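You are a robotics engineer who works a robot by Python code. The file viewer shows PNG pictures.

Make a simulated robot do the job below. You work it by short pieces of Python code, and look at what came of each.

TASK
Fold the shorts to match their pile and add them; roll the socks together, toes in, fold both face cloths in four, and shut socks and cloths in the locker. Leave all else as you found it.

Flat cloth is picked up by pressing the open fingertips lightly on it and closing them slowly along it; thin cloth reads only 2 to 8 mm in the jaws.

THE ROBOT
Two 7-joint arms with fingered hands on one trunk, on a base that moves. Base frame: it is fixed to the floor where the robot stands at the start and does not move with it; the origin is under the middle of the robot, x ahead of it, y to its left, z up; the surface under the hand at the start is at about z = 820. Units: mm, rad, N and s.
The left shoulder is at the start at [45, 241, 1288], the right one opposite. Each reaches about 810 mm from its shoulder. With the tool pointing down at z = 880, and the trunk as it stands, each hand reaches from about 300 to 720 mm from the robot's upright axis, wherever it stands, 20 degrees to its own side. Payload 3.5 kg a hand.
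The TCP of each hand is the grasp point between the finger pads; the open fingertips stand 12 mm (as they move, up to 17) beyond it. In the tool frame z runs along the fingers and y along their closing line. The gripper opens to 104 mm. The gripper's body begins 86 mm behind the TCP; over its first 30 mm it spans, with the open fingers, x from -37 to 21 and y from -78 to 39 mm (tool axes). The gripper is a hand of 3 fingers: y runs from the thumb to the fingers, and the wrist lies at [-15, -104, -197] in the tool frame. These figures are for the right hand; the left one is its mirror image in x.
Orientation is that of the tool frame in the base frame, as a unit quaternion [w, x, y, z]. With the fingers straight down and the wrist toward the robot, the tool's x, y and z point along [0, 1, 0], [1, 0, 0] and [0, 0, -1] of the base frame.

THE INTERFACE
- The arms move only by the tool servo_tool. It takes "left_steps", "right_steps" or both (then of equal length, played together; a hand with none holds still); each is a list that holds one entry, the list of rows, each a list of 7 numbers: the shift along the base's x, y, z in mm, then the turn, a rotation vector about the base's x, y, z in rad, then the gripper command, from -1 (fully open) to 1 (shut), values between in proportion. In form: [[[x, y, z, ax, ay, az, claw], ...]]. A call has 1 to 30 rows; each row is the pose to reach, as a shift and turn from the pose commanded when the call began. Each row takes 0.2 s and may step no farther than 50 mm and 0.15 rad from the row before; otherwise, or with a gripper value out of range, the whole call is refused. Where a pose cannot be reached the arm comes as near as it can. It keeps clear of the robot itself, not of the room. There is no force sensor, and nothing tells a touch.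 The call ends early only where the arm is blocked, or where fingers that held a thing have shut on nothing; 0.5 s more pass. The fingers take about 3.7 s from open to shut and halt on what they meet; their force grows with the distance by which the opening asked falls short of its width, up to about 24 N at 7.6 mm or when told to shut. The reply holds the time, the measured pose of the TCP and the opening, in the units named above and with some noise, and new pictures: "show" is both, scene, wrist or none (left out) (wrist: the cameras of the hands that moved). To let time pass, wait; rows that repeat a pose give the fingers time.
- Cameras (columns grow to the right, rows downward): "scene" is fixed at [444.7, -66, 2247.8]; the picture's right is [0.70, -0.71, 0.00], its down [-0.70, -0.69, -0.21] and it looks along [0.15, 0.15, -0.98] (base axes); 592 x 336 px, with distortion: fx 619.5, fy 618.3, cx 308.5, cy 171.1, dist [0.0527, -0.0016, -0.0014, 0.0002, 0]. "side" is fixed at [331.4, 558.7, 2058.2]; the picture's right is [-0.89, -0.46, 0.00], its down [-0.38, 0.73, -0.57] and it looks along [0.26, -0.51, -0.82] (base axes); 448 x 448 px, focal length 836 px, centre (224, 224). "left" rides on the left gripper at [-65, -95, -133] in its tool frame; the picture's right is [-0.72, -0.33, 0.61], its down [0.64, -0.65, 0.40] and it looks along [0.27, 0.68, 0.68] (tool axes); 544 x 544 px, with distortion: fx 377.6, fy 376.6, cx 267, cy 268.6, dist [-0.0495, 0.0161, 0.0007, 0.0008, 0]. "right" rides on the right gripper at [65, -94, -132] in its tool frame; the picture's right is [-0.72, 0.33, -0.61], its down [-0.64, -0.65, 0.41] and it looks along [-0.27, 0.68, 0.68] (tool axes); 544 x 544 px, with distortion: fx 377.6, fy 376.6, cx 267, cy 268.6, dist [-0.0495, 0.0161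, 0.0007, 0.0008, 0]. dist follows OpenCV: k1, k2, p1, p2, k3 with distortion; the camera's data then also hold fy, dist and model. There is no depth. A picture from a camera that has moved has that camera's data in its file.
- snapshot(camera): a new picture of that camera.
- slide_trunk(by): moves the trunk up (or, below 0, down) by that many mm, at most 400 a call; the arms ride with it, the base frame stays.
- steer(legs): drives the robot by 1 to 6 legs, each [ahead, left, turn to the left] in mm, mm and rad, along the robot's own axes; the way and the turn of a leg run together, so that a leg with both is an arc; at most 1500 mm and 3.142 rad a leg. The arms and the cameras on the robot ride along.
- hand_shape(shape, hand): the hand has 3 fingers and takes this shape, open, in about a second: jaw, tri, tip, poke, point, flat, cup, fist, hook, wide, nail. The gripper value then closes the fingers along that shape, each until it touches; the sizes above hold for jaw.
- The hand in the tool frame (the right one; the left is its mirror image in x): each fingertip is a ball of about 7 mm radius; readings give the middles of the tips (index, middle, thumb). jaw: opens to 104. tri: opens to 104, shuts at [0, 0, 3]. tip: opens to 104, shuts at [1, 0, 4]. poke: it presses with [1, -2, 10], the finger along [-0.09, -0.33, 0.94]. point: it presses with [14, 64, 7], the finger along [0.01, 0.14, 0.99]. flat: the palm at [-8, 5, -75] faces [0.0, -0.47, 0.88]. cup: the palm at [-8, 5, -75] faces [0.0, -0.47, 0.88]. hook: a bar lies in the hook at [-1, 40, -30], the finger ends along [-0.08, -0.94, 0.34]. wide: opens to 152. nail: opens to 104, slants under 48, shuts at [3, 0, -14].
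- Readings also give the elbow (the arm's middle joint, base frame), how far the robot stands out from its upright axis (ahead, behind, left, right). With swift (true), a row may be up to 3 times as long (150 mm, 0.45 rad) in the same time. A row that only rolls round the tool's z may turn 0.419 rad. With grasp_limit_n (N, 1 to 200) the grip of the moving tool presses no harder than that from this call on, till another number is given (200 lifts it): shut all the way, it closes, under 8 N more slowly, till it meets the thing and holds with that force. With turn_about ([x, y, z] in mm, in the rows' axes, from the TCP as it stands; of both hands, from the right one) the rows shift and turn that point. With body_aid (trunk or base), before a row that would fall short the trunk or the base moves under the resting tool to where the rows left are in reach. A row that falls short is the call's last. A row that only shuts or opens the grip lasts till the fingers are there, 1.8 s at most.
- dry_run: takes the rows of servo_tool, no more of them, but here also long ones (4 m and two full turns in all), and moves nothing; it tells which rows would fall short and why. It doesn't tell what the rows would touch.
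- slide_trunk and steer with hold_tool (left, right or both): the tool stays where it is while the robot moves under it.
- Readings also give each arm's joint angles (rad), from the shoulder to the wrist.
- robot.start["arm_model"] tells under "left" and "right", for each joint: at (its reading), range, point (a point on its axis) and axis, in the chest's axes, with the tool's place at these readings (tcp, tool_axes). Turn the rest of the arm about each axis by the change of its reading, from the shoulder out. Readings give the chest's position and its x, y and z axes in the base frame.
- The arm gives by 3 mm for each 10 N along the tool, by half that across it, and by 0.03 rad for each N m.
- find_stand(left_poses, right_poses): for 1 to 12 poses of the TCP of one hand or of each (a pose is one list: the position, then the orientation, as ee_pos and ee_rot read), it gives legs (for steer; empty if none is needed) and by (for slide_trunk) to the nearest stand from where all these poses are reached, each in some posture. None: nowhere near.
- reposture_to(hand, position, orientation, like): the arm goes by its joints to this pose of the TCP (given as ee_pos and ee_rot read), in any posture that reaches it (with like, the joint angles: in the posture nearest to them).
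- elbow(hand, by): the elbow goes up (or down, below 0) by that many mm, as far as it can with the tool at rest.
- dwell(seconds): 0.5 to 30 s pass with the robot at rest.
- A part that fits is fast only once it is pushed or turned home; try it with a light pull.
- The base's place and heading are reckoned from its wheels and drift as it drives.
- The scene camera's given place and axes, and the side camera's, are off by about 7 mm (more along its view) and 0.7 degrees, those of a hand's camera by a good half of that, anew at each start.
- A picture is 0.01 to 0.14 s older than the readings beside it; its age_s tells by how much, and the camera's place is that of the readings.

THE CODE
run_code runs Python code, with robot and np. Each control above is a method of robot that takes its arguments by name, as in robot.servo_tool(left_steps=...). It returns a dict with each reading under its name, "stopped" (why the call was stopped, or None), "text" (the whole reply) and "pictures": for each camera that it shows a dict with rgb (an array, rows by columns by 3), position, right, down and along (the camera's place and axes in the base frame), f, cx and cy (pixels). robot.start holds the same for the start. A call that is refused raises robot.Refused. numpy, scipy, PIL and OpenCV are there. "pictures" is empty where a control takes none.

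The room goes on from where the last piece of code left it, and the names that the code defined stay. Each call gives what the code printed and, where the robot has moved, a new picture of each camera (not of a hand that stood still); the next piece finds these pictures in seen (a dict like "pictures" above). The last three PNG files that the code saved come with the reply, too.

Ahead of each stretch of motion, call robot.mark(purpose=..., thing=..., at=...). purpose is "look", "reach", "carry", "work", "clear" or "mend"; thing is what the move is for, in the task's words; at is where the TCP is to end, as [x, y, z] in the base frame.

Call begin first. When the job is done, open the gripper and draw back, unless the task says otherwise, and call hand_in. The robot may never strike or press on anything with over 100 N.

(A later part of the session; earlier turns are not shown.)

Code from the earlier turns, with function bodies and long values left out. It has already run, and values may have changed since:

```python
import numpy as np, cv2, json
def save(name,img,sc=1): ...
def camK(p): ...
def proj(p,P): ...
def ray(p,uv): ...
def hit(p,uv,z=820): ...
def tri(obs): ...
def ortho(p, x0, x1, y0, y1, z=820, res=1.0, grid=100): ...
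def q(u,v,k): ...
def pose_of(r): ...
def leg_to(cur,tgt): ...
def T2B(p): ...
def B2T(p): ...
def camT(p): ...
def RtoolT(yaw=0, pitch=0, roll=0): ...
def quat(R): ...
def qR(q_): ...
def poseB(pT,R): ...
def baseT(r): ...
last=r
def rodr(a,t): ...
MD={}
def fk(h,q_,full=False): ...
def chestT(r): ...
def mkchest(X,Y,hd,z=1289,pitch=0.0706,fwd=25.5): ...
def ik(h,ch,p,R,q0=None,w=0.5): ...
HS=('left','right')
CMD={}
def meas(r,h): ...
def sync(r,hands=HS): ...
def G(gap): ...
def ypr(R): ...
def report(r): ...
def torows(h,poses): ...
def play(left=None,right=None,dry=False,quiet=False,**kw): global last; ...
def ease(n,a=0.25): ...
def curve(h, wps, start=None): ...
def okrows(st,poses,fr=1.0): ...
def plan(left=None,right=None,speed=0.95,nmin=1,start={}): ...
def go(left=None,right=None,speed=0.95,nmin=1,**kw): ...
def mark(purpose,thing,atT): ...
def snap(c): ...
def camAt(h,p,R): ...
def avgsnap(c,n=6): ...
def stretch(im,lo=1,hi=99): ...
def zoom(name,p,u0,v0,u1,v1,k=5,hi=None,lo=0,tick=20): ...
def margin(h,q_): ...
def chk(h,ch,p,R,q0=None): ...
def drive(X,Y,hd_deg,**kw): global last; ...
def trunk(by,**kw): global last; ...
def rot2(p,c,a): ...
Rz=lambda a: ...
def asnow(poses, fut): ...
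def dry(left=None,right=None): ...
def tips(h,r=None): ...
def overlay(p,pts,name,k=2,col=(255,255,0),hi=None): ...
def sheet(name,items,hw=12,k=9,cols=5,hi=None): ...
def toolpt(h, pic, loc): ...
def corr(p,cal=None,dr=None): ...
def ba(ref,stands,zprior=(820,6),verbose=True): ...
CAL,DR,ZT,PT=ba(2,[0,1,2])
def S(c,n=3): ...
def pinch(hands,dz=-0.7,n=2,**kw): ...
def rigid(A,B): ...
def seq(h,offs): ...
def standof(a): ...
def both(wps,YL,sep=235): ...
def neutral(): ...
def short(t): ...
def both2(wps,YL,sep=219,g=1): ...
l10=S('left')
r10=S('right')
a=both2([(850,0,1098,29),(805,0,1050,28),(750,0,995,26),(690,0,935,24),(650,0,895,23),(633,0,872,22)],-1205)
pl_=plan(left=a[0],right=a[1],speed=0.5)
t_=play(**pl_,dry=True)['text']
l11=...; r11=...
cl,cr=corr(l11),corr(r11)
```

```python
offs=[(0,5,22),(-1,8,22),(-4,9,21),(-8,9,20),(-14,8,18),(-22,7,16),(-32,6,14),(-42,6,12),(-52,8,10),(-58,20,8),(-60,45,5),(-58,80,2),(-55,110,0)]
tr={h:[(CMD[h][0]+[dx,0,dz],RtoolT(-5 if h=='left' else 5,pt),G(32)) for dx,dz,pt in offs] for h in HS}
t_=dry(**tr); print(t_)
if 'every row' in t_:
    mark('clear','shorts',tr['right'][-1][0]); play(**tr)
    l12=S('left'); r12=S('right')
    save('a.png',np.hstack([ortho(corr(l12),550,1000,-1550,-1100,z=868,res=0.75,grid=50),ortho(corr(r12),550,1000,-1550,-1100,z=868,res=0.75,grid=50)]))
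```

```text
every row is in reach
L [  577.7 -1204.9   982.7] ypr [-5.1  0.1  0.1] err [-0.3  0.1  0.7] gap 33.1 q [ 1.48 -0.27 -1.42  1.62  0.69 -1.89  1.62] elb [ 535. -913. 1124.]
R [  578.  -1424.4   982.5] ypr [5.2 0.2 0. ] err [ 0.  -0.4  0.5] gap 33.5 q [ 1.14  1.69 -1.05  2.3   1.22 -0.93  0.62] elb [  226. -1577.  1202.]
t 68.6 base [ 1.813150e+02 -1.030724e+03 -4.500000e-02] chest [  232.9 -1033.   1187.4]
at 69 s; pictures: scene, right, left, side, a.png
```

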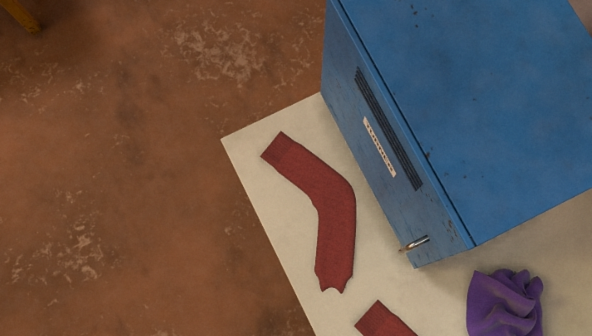

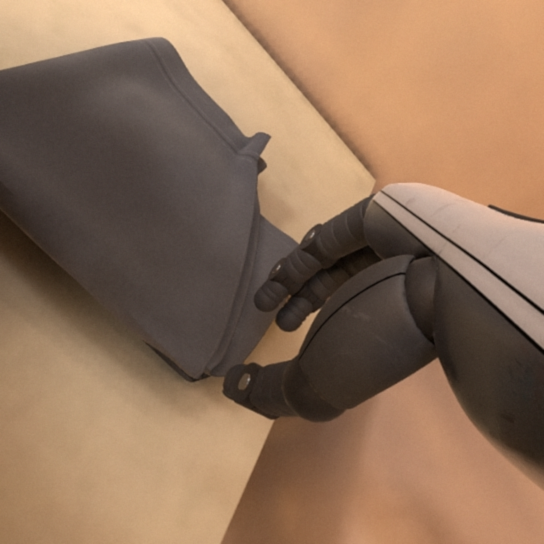

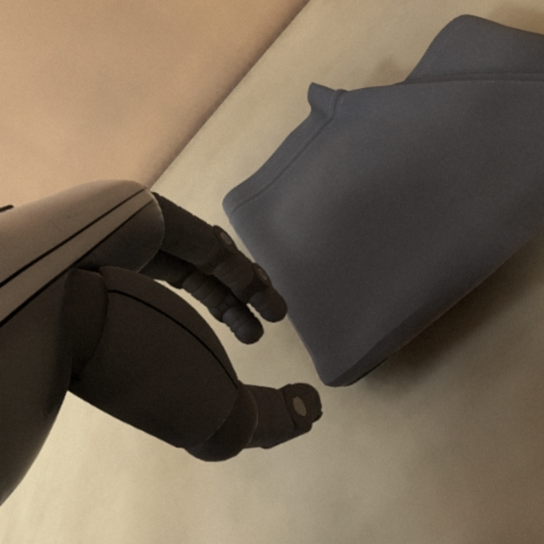

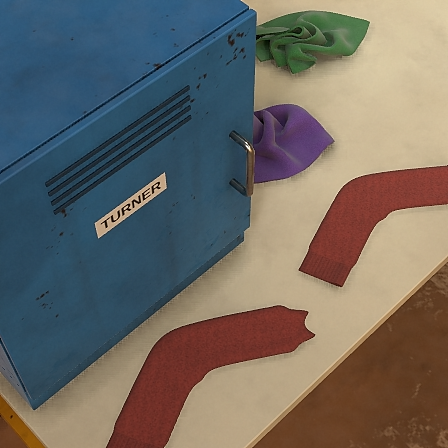

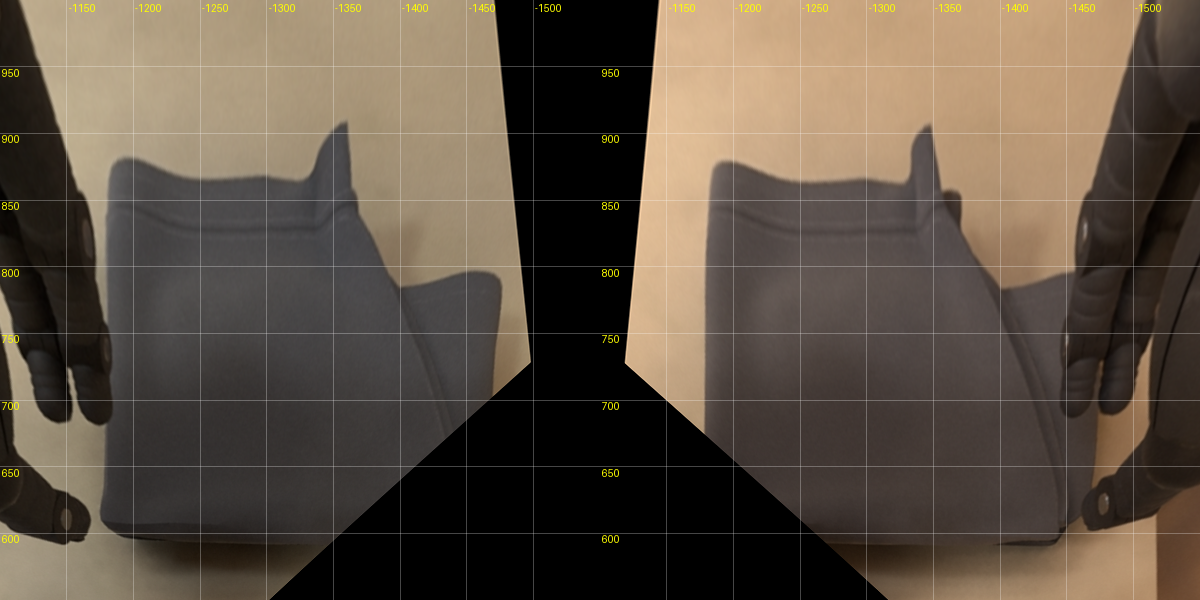

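```python
l12=S('left',10); r12=S('right',10)
cl,cr=corr(l12),corr(r12)
def gray(p): return p['rgb'].astype(np.float32).mean(2)
def sweep(ca,cb,x0,x1,y0,y1,zs,res=1.5,win=15,hp=6):
    xs=np.arange(x1,x0,-res); ys=np.arange(y1,y0,-res); X,Y=np.meshgrid(xs,ys,indexing='ij'); out=[]
    ga,gb=np.log(gray(ca)+5),np.log(gray(cb)+5)
    for z in zs:
        P=np.stack([X,Y,np.full_like(X,z)],-1); ims=[]
        for c,g in((ca,ga),(cb,gb)):
            uv=proj(c,P).astype(np.float32); im=cv2.remap(g,uv[...,0],uv[...,1],cv2.INTER_LINEAR)
            im=cv2.GaussianBlur(im,(0,0),1.0)-cv2.GaussianBlur(im,(0,0),hp); ims.append(im)
        f=lambda a:cv2.GaussianBlur(a,(0,0),win/2)
        out.append(f(ims[0]*ims[1])/np.sqrt(f(ims[0]**2)*f(ims[1]**2)+1e-14))
    out=np.array(out); return xs,ys,np.array(zs)[out.argmax(0)],out.max(0)
xs,ys,Z,Q=sweep(cl,cr,590,880,-1470,-1170,np.arange(835,915,1.5))
np.set_printoptions(linewidth=220,suppress=True)
print('     ',np.round(ys[::14]))
for i in range(0,len(xs),12): print(round(xs[i]),' '.join((f'{Z[i,j]:5.0f}' if Q[i,j]>0.45 else '    .') for j in range(0,len(ys),14)))
print(tri([(cl,(311.5,82.5)),(cr,(262,132))]),tri([(cl,(223,203)),(cr,(160,38))]))
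zoom('a.png',r12,0,20,330,400,3,hi=140,lo=30)
zoom('b.png',l12,200,0,544,400,3,hi=120,lo=20)
```

```text
[-1170. -1191. -1212. -1233. -1254. -1275. -1296. -1317. -1338. -1359. -1380. -1401. -1422. -1443. -1464.]
880   864   864   878   878   860   860   862   888   890   892   890   859   841   835     .
862   865   865   876   880   886   860   862   862   890   892   892   862   842   835     .
844   865   865   874   882   890   866   870   871   868   892   894   866   844   890   889
826   852   865   871   883   889   912   880   872   870   870   871   871   852   846   894
808   852   856   860   859   858   859   860   862   870   872   876   868   859   852   847
790   914   914   860   865   865   865   866   866   872   876   870   868   864   860   907
772     .     .   880   868   868   868   870   868   868   868   871   871   868   914   912
754     .     .   889   870   870   870   870   870   870   870   874   874   872     .   914
736     .     .   895   868   872   866   871   870   870   870   876   876   874     .     .
718     .     .   900   866   871   866   870   871   868   868   876   876   876     .   902
700     .     .   904   871   868   868   870   870   866   868   870     .     .     .     .
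682     .     .     .     .   870   870   870   868   868   868     .     .     .     .     .
664     .     .     .     .   835   904   868   870   870     .     .   846     .     .     .
646     .     .     .     .   850   859   870   871     .     .     .     .     .     .     .
628     .     .     .     .   854   878   880   880     .     .     .     .     .     .     .
610     .     .     .     .     .   883   864   860     .   896     .     .     .     .     .
592     .     .     .     .   877     .   864   864     .   900   896     .     .     .     .
(array([  828.21277675, -1341.44581525,   911.12115016]), [2.0, 2.0]) (array([  869.11851116, -1185.99835541,   869.63478875]), [1.0, 1.0])
at 69 s; pictures: a.png, b.png
```

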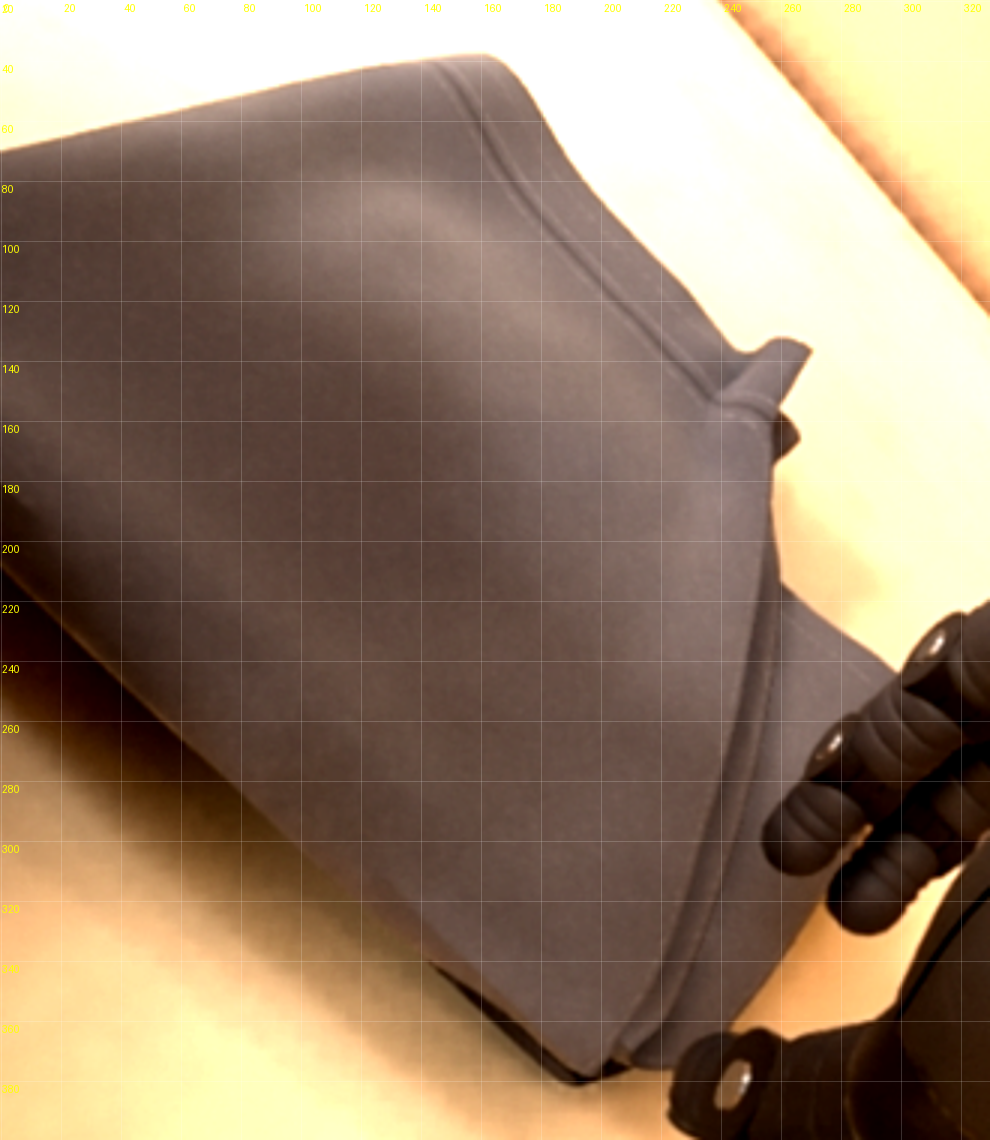

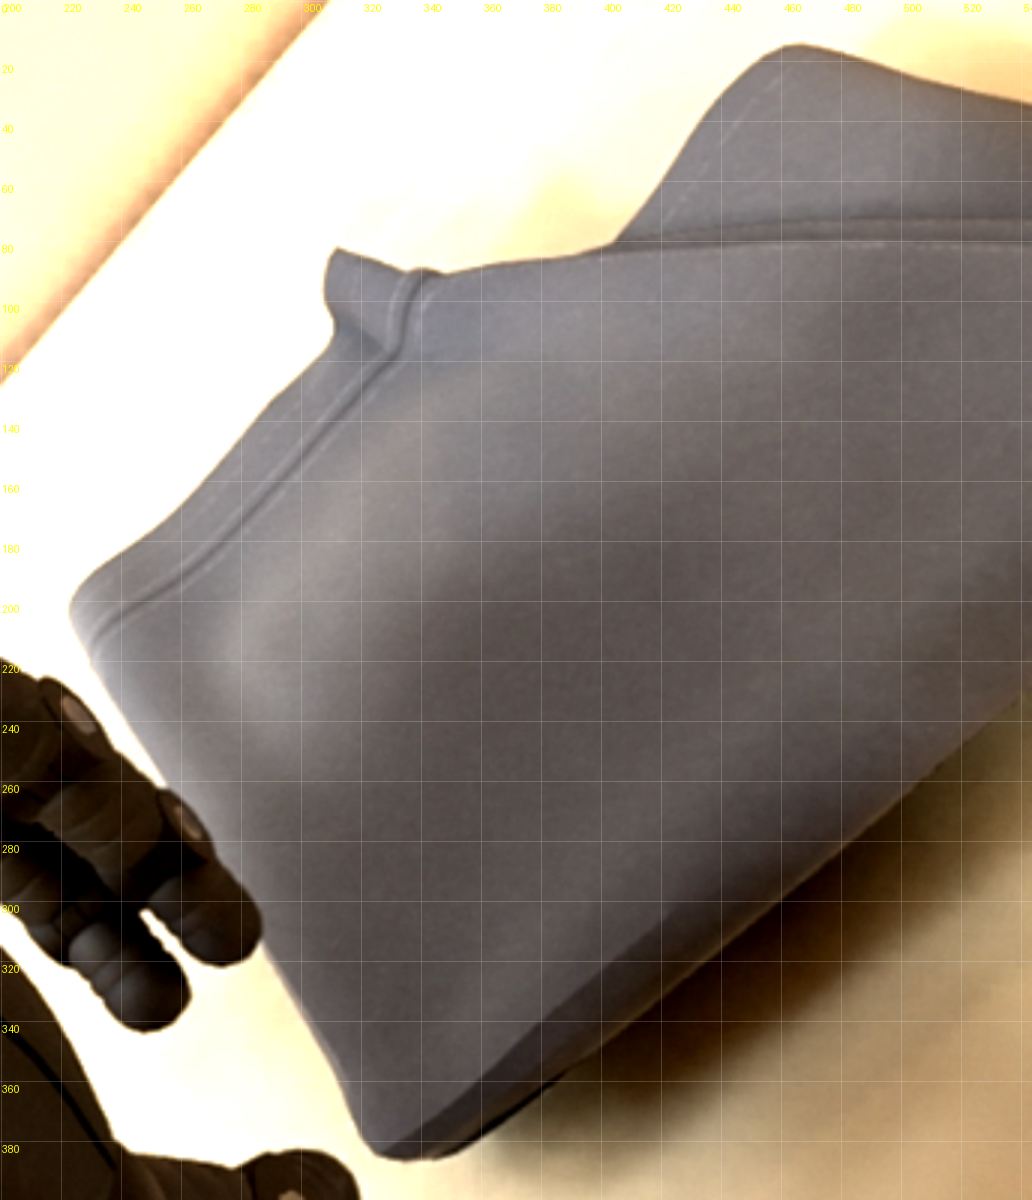

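```python
R5=RtoolT(5)
pl_=plan(right=[([780,-1325,935],R5,1.0),([838,-1308,884],R5,1.0)],left=[([600,-1050,1020],RtoolT(-10),G(44)),([610,-860,1040],RtoolT(-15),G(44))])
stroke=[(np.array(p,float),R5,1.0) for p in([838,-1314,877],[838,-1324,874],[838,-1334,872],[838,-1342,869],[838,-1344,864],[838,-1344,861],[838,-1344,861],[838,-1344,861])]
t_=play(left=pl_['left'],right=pl_['right']+stroke,dry=True)['text']
if 'every row' in t_:
    mark('work','shorts',[838,-1344,861]); play(left=pl_['left'],right=pl_['right']+stroke)
```

```text
18 every row is in reach
left fingertips at the last pose, as now bent (base frame): [[307.0, -1031.0, 1036.0], [317.0, -1017.0, 1036.0], [272.0, -1000.0, 1037.0]]
right fingertips at the last pose, as now bent (base frame): [[370.0, -1545.0, 857.0], [366.0, -1562.0, 857.0], [323.0, -1540.0, 858.0]]
L [ 610.3 -859.4 1039.8] ypr [-15.    0.3   0.1] err [ 0.3  0.6 -0.2] gap 44.1 q [ 1.72  1.07 -1.36  2.43  1.15 -1.44  1.16] elb [ 445. -551. 1193.]
R [  838.9 -1341.8   867.6] ypr [5.3 0.6 0.2] err [0.9 2.2 6.6] gap 0.0 q [ 1.26  0.65 -1.16  1.15  0.98 -0.91  0.37] elb [  468. -1448.  1083.]
t 72.8 base [  181.315 -1030.724    -0.045] chest [  231.8 -1032.3  1188.2]
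at 73 s; pictures: scene, right, left, side
```

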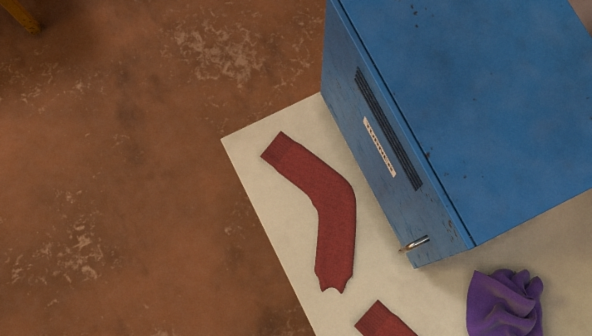

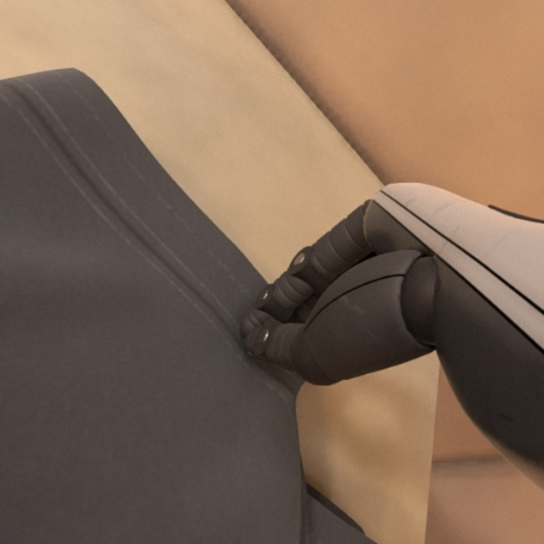

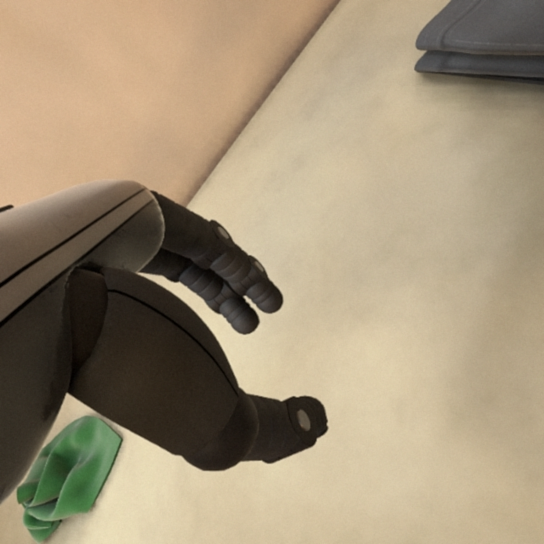

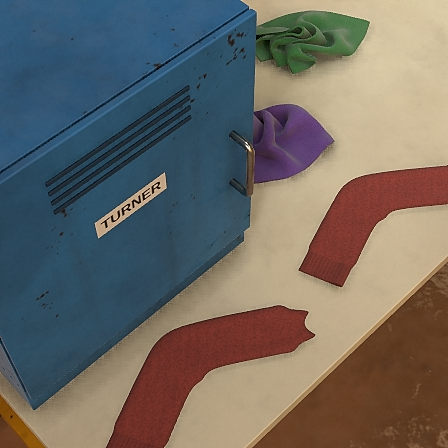

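```python
mark('clear','shorts',[630,-1270,1030])
go(right=[([836,-1342,900],R5,G(10)),([630,-1270,1030],RtoolT(0),G(44))])
r13=S('right',6)
save('a.png',ortho(corr(r13),550,1000,-1550,-1100,z=866,res=0.5,grid=50))
```

```text
L [ 610.9 -860.1 1039.7] ypr [-15.    0.2   0.1] err [ 0.9 -0.1 -0.3] gap 44.1 q [ 1.72  1.07 -1.35  2.44  1.15 -1.45  1.16] elb [ 445. -551. 1192.]
R [  630.2 -1270.5  1030.3] ypr [0.1 0.1 0.2] err [ 0.2 -0.5  0.3] gap 43.7 q [ 1.44  1.02 -1.09  2.31  1.03 -1.58  1.12] elb [  405. -1527.  1150.]
t 75.7 base [  181.315 -1030.724    -0.045] chest [  232.7 -1033.1  1187.8]
at 76 s; pictures: scene, right, side, a.png
```

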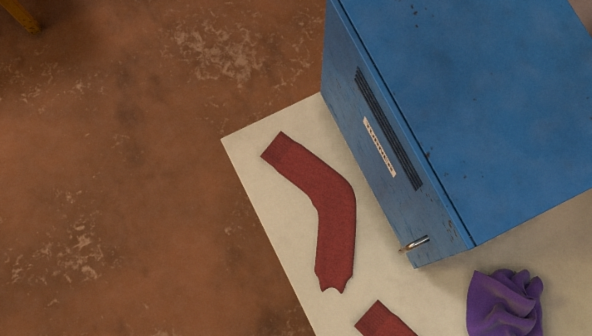

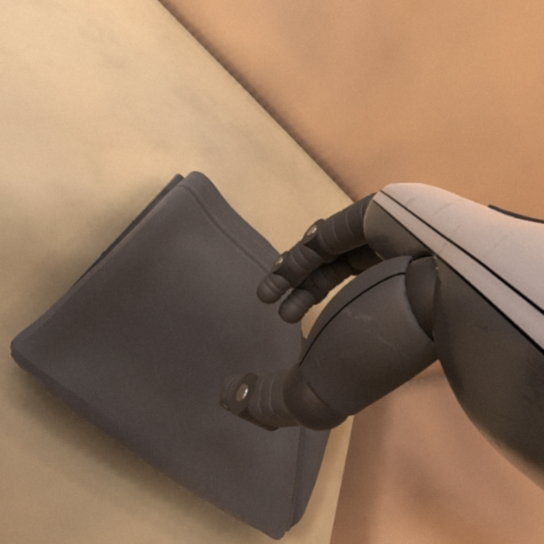

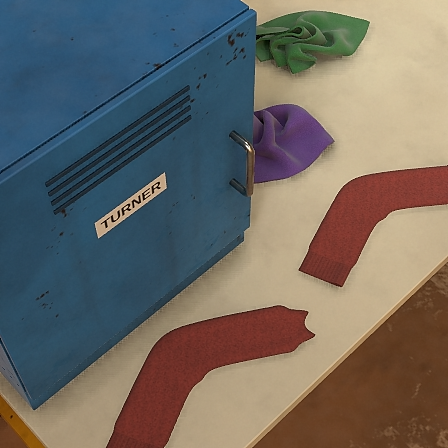

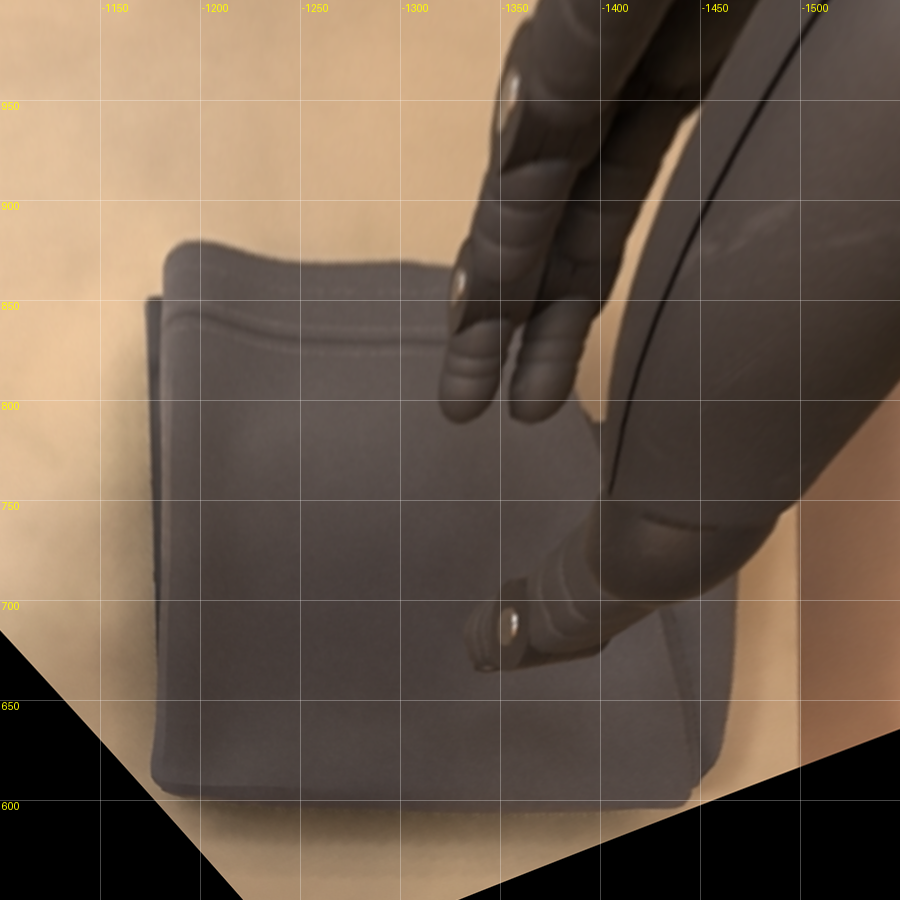

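```python
sd1=S('side',6); sc1=S('scene',6)
DR0=DR[0].copy()
def corr0(p):
    return corr(p,CAL,{0:DR0})
save('a.png',ortho(corr0(sd1),380,950,-420,560,z=825,res=0.8,grid=50))
save('b.png',ortho(corr0(sc1),380,950,-420,560,z=825,res=0.8,grid=50))
def rng_ok(h,ch,P,yaw,pts):
    out=[]; q_=MD[h]['at']
    i0=int(np.argmin(np.abs(pts))); res={}
    for order in(range(i0,len(pts)),range(i0,-1,-1)):
        q_=MD[h]['at']
        for i in order:
            q_,e=ik(h,ch,P,RtoolT(yaw,pts[i]),q_); res[i]=e<2
    ok=[pts[i] for i in sorted(res) if res[i]]; return (min(ok),max(ok)) if ok else None
pts=[-90,-75,-60,-45,-20,0,20,40]
for X,Y,hd in[(80,60,0),(120,-100,0),(120,-250,20),(150,-400,30),(200,-550,50)]:
    ch=mkchest(X,Y,np.radians(hd),1188,0.142,50)
    print(X,Y,hd,'R55',rng_ok('right',ch,[510,-310,850],55,pts),'R90',rng_ok('right',ch,[560,-250,850],90,pts),'L-125',rng_ok('left',ch,[510,-310,850],-125,pts),'L-90',rng_ok('left',ch,[560,-250,850],-90,pts))
```

```text
80 60 0 R55 (-90, 40) R90 (-90, 40) L-125 None L-90 None
120 -100 0 R55 (-90, 40) R90 (-90, 40) L-125 (0, 20) L-90 (-20, 40)
120 -250 20 R55 (-90, 40) R90 (-90, 40) L-125 (0, 0) L-90 (-20, 40)
150 -400 30 R55 (-90, 40) R90 (-75, 40) L-125 (-60, 20) L-90 (-45, 40)
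200 -550 50 R55 (-90, 40) R90 (-60, 40) L-125 (-90, 0) L-90 (-45, 0)
at 76 s; pictures: a.png, b.png
```

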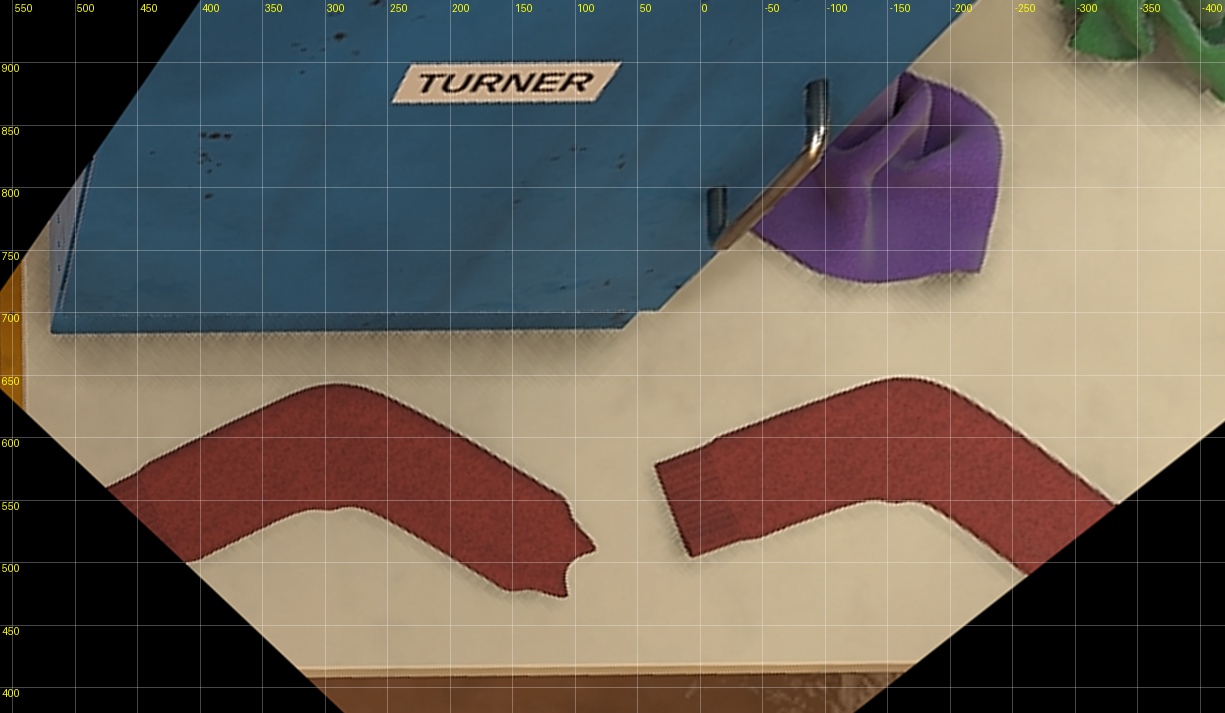

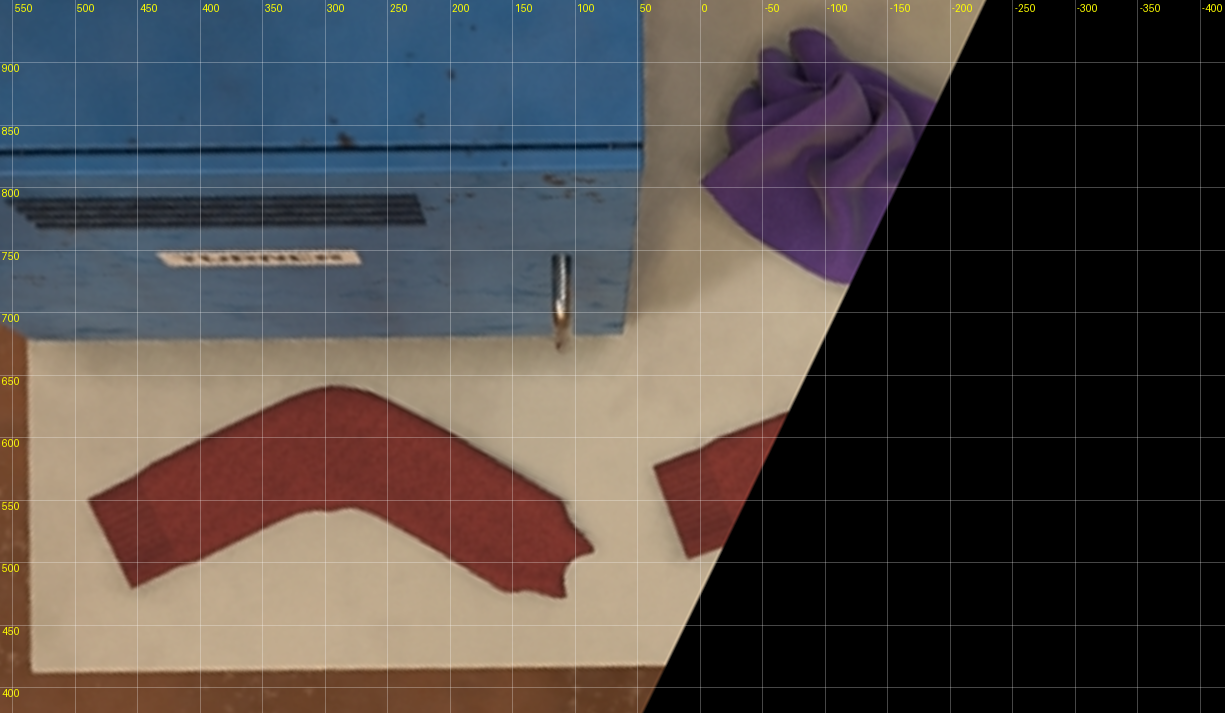

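```python
print('other table leg',hit(corr0(sc1),(36,31),0))
for A in[(100,20,0),(120,-20,0),(80,-20,0)]:
    fa=(A[0],A[1],np.radians(A[2]))
    L=[([528,448,900],RtoolT(-64),0),([528,448,833],RtoolT(-64),0),([528,448,940],RtoolT(-64),0),([590,0,940],RtoolT(-70),0),([551,-2,838],RtoolT(-70),0),([520,60,980],RtoolT(-70),0),([520,60,980],RtoolT(-70),0),([520,60,980],RtoolT(-70),0)]
    R_=[([510,125,900],RtoolT(60),0),([510,125,833],RtoolT(60),0),([510,125,940],RtoolT(60),0),([535,-320,940],RtoolT(54),0),([497,-320,838],RtoolT(54),0),([497,-320,850],RtoolT(54,35),0),([520,-290,850],RtoolT(54,-20),0),([530,-280,850],RtoolT(54,-75),0)]
    print(A,short(dry(left=asnow(L,fa),right=asnow(R_,fa))))
```

```text
other table leg [ -53.23595145 1493.00099822    0.        ]
(100, 20, 0) every row is in reach
(120, -20, 0) every row is in reach
(80, -20, 0) every row is in reach
at 76 s; pictures: scene, side
```

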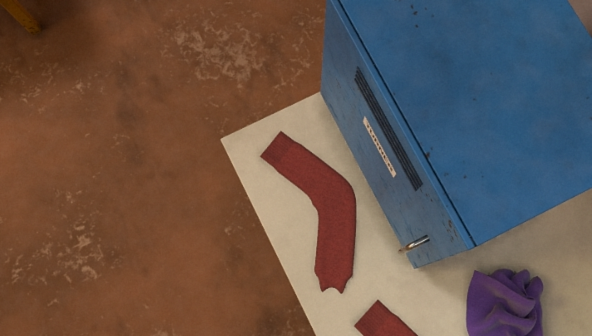

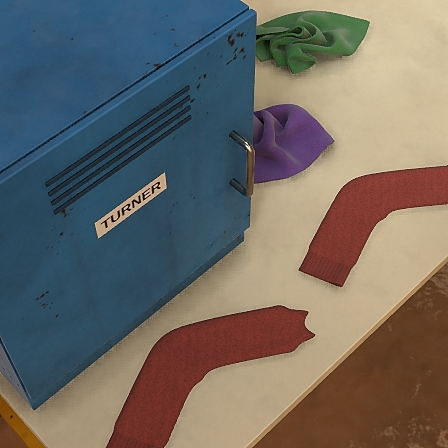

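```python
mark('reach','socks',[510,125,900])
drive(100,-10,0); STAND=5
l14=S('left'); r14=S('right')
save('a.png',ortho(corr(r14),380,950,-520,460,z=825,res=0.8,grid=50))
save('b.png',ortho(corr(l14),380,950,-420,560,z=825,res=0.8,grid=50))
```

```text
leg [-104.268 1018.722    0.045]
L [ 525.1  177.1 1039.7] ypr [-11.1   0.2   0.1] err [0. 0. 0.] gap 44.1 q [ 1.72  1.07 -1.35  2.44  1.15 -1.45  1.16] elb [ 338.  474. 1192.]
R [ 572.6 -230.6 1030.1] ypr [3.8 0.2 0.1] err [0. 0. 0.] gap 43.7 q [ 1.44  1.02 -1.09  2.31  1.03 -1.58  1.13] elb [ 365. -501. 1149.]
t 81.3 base [108.329 -21.277   0.02 ] chest [ 159.7  -21.1 1187.8]
at 81 s; pictures: scene, right, left, side, a.png, b.png
```

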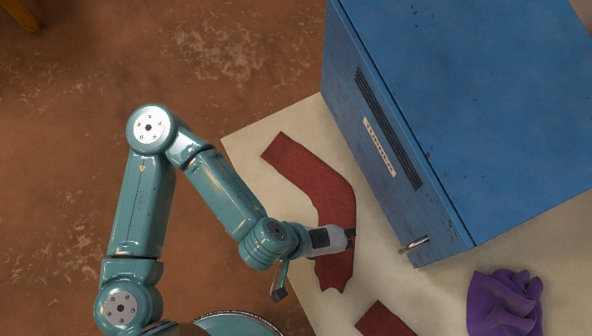

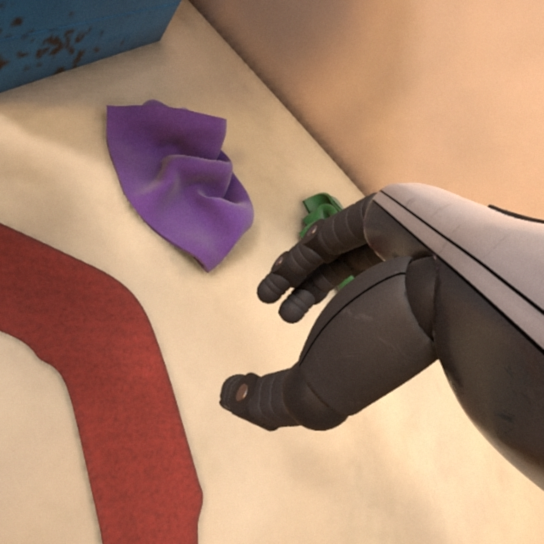

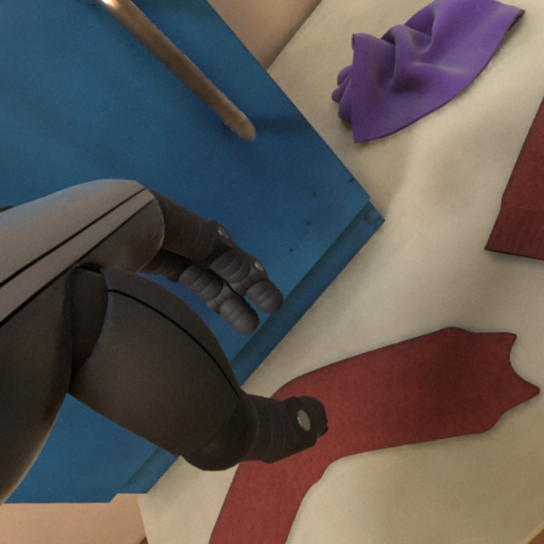

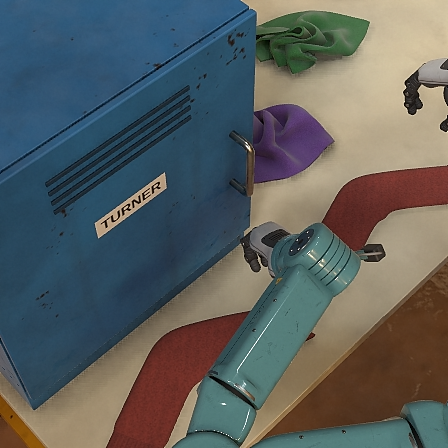

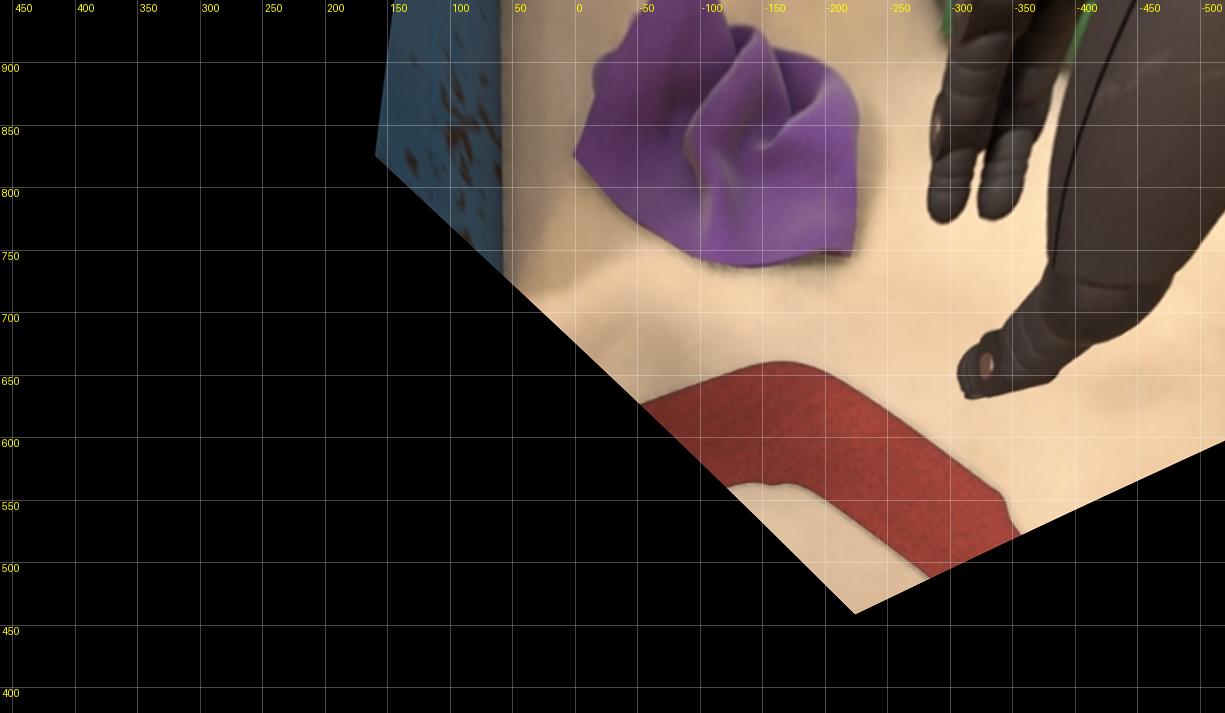

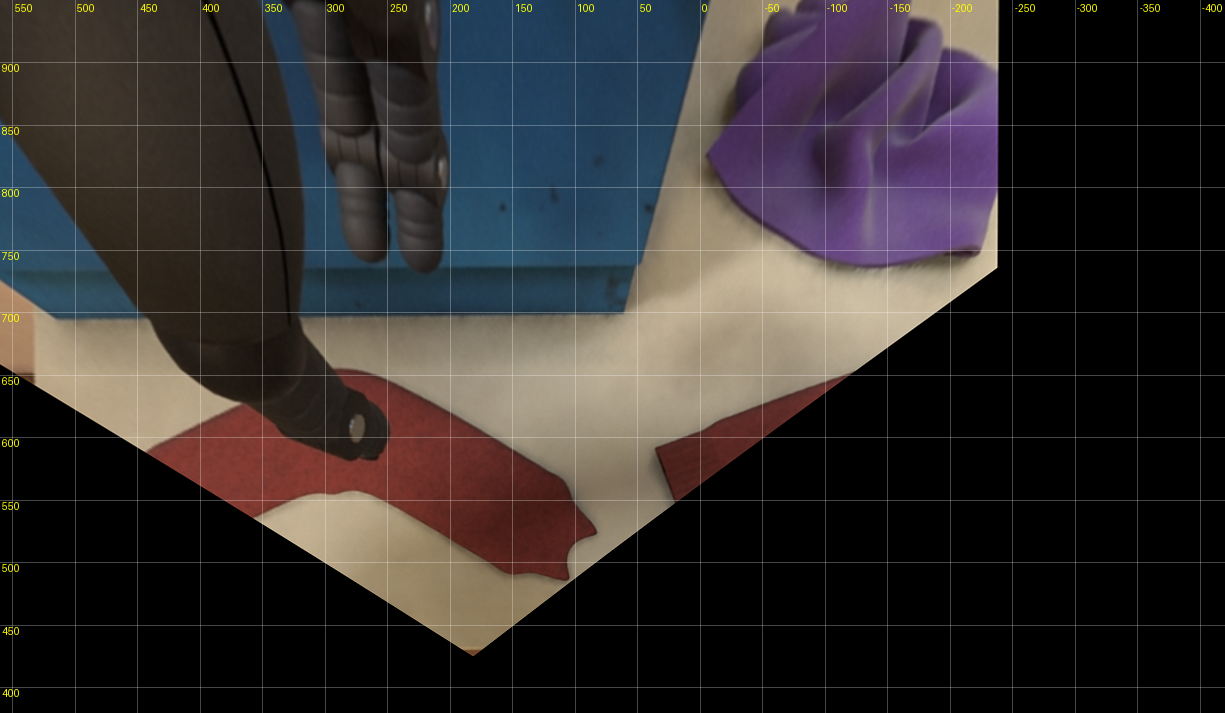

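```python
DR={0:DR0+[13,-1,0]}
def yv(a): return np.array([np.cos(np.radians(a)),np.sin(np.radians(a)),0])
aL=np.array([544,442,832.]); aR=np.array([523,130,832.])
pl_=plan(left=[([535,380,950],RtoolT(-50),G(36)),(aL+[0,0,35],RtoolT(-64)),(aL,RtoolT(-64))],right=[([530,50,950],RtoolT(48),G(36)),(aR+[0,0,35],RtoolT(60)),(aR,RtoolT(60))])
t_=play(**pl_,dry=True)['text']
if 'every row' in t_:
    mark('reach','socks',aR); play(**pl_)
```

```text
14 every row is in reach
left fingertips at the last pose, as now bent (base frame): [[656.0, 208.0, 828.0], [673.0, 210.0, 828.0], [655.0, 268.0, 829.0]]
right fingertips at the last pose, as now bent (base frame): [[555.0, -27.0, 828.0], [566.0, -40.0, 828.0], [514.0, -71.0, 829.0]]
L [544.1 442.1 833.4] ypr [-63.9   0.2   0.2] err [0.1 0.1 1.4] gap 37.4 q [ 1.29  1.33 -1.57  1.33  2.29 -0.98 -1.51] elb [ 258.  508. 1144.]
R [522.9 130.7 833. ] ypr [59.9  0.   0.3] err [-0.1  0.7  1. ] gap 37.1 q [ 1.22  0.06 -1.55  1.59  0.74 -1.01  0.6 ] elb [ 452. -245. 1043.]
t 84.5 base [108.263 -21.088   0.02 ] chest [ 159.3  -21.3 1187.8]
at 85 s; pictures: scene, right, left, side
```

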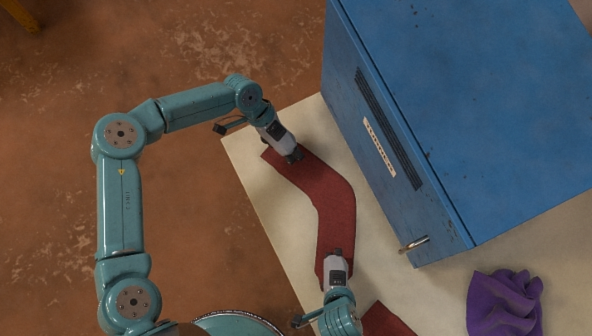

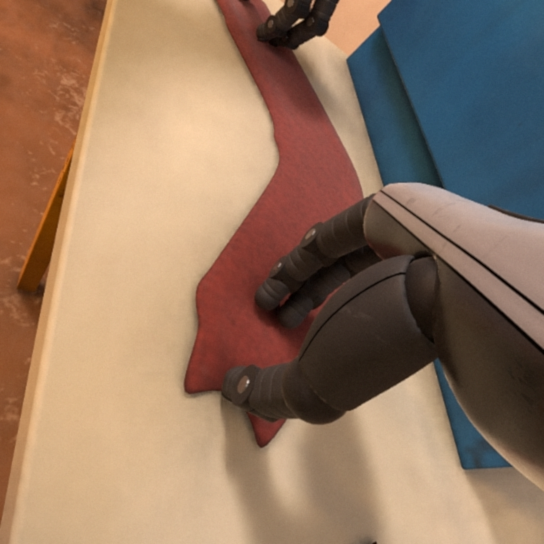

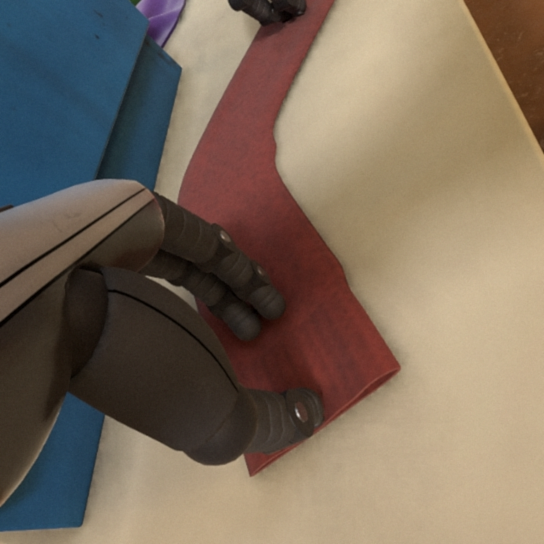

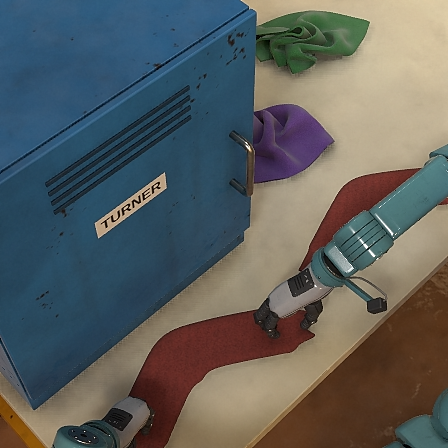

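```python
def pinch_rows(h,keep=1,dz=-0.3,extra=2,gend=0.0):
    # keep=+1: the two fingers stay put, -1: the thumb stays put, 0: both close evenly
    p,R,g=CMD[h]; gap0=52*(1-g); d=R[:,1].copy(); d[2]=0; d/=np.linalg.norm(d)
    n=int(np.ceil((gap0-gend)/5.2)); rows=[]
    for i in range(1,n+1):
        gap=gap0-(gap0-gend)*i/n
        rows.append((p+keep*d*(gap0-gap)/2*0.9+[0,0,dz],R,G(gap)))
    return rows+[rows[-1]]*(extra-1)
play(left=pinch_rows('left'),right=pinch_rows('right'))
print(last['left_fingertips'],last['right_fingertips'])
```

```text
L [551.5 427.1 832.8] ypr [-64.    0.4   0.2] err [ 0.4 -0.4  1.1] gap 7.8 q [ 1.29  1.31 -1.56  1.36  2.26 -0.96 -1.46] elb [ 263.  507. 1142.]
R [530.8 144.2 832.9] ypr [59.9 -0.1  0.3] err [-0.3  0.2  1.2] gap 7.8 q [ 1.23  0.01 -1.54  1.51  0.76 -1.    0.57] elb [ 452. -231. 1045.]
t 86.6 base [108.263 -21.088   0.02 ] chest [ 159.3  -21.2 1187.7]
[[-7.5, 10.7, 3.8], [11.1, 7.5, 1.5], [-2.1, -0.7, -0.6]] [[6.4, 11.8, 4.2], [-11.0, 6.1, 1.6], [2.0, -2.2, -0.8]]
at 87 s; pictures: scene, right, left, side
```

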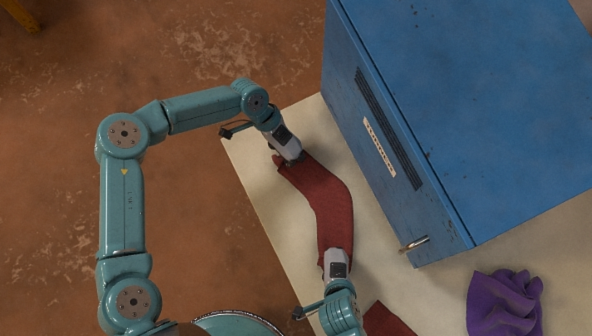

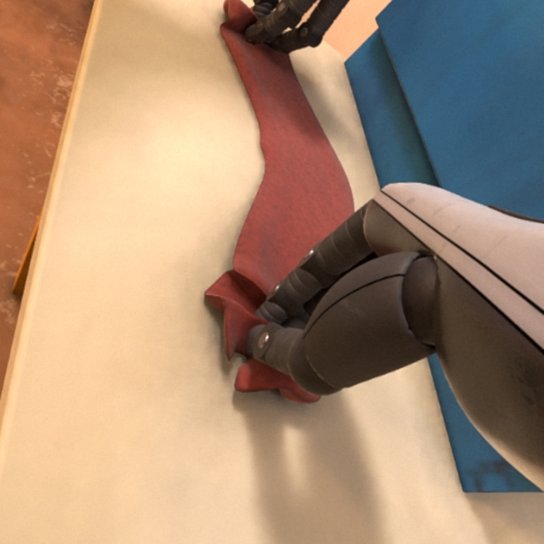

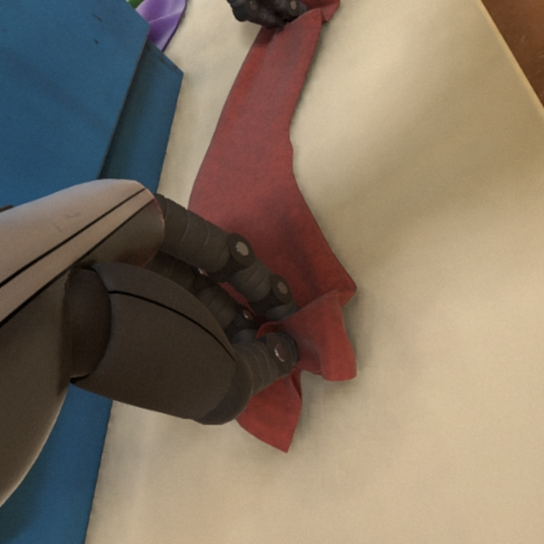

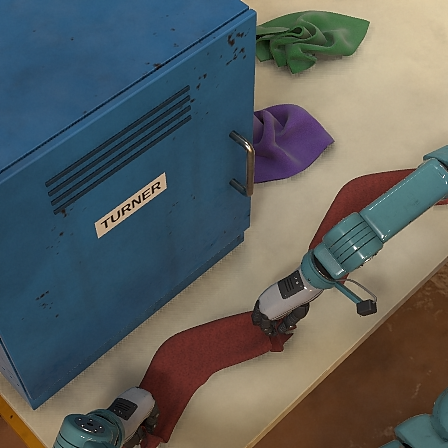

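```python
a=robot.snapshot(camera='left'); print(a['text'])
l15=S('left'); r15=S('right')
zoom('a.png',l15,180,230,400,470,4.5,hi=200)
zoom('b.png',r15,170,220,390,440,4.5,hi=220)
```

```text
taken
at 89 s; pictures: a.png, b.png
```

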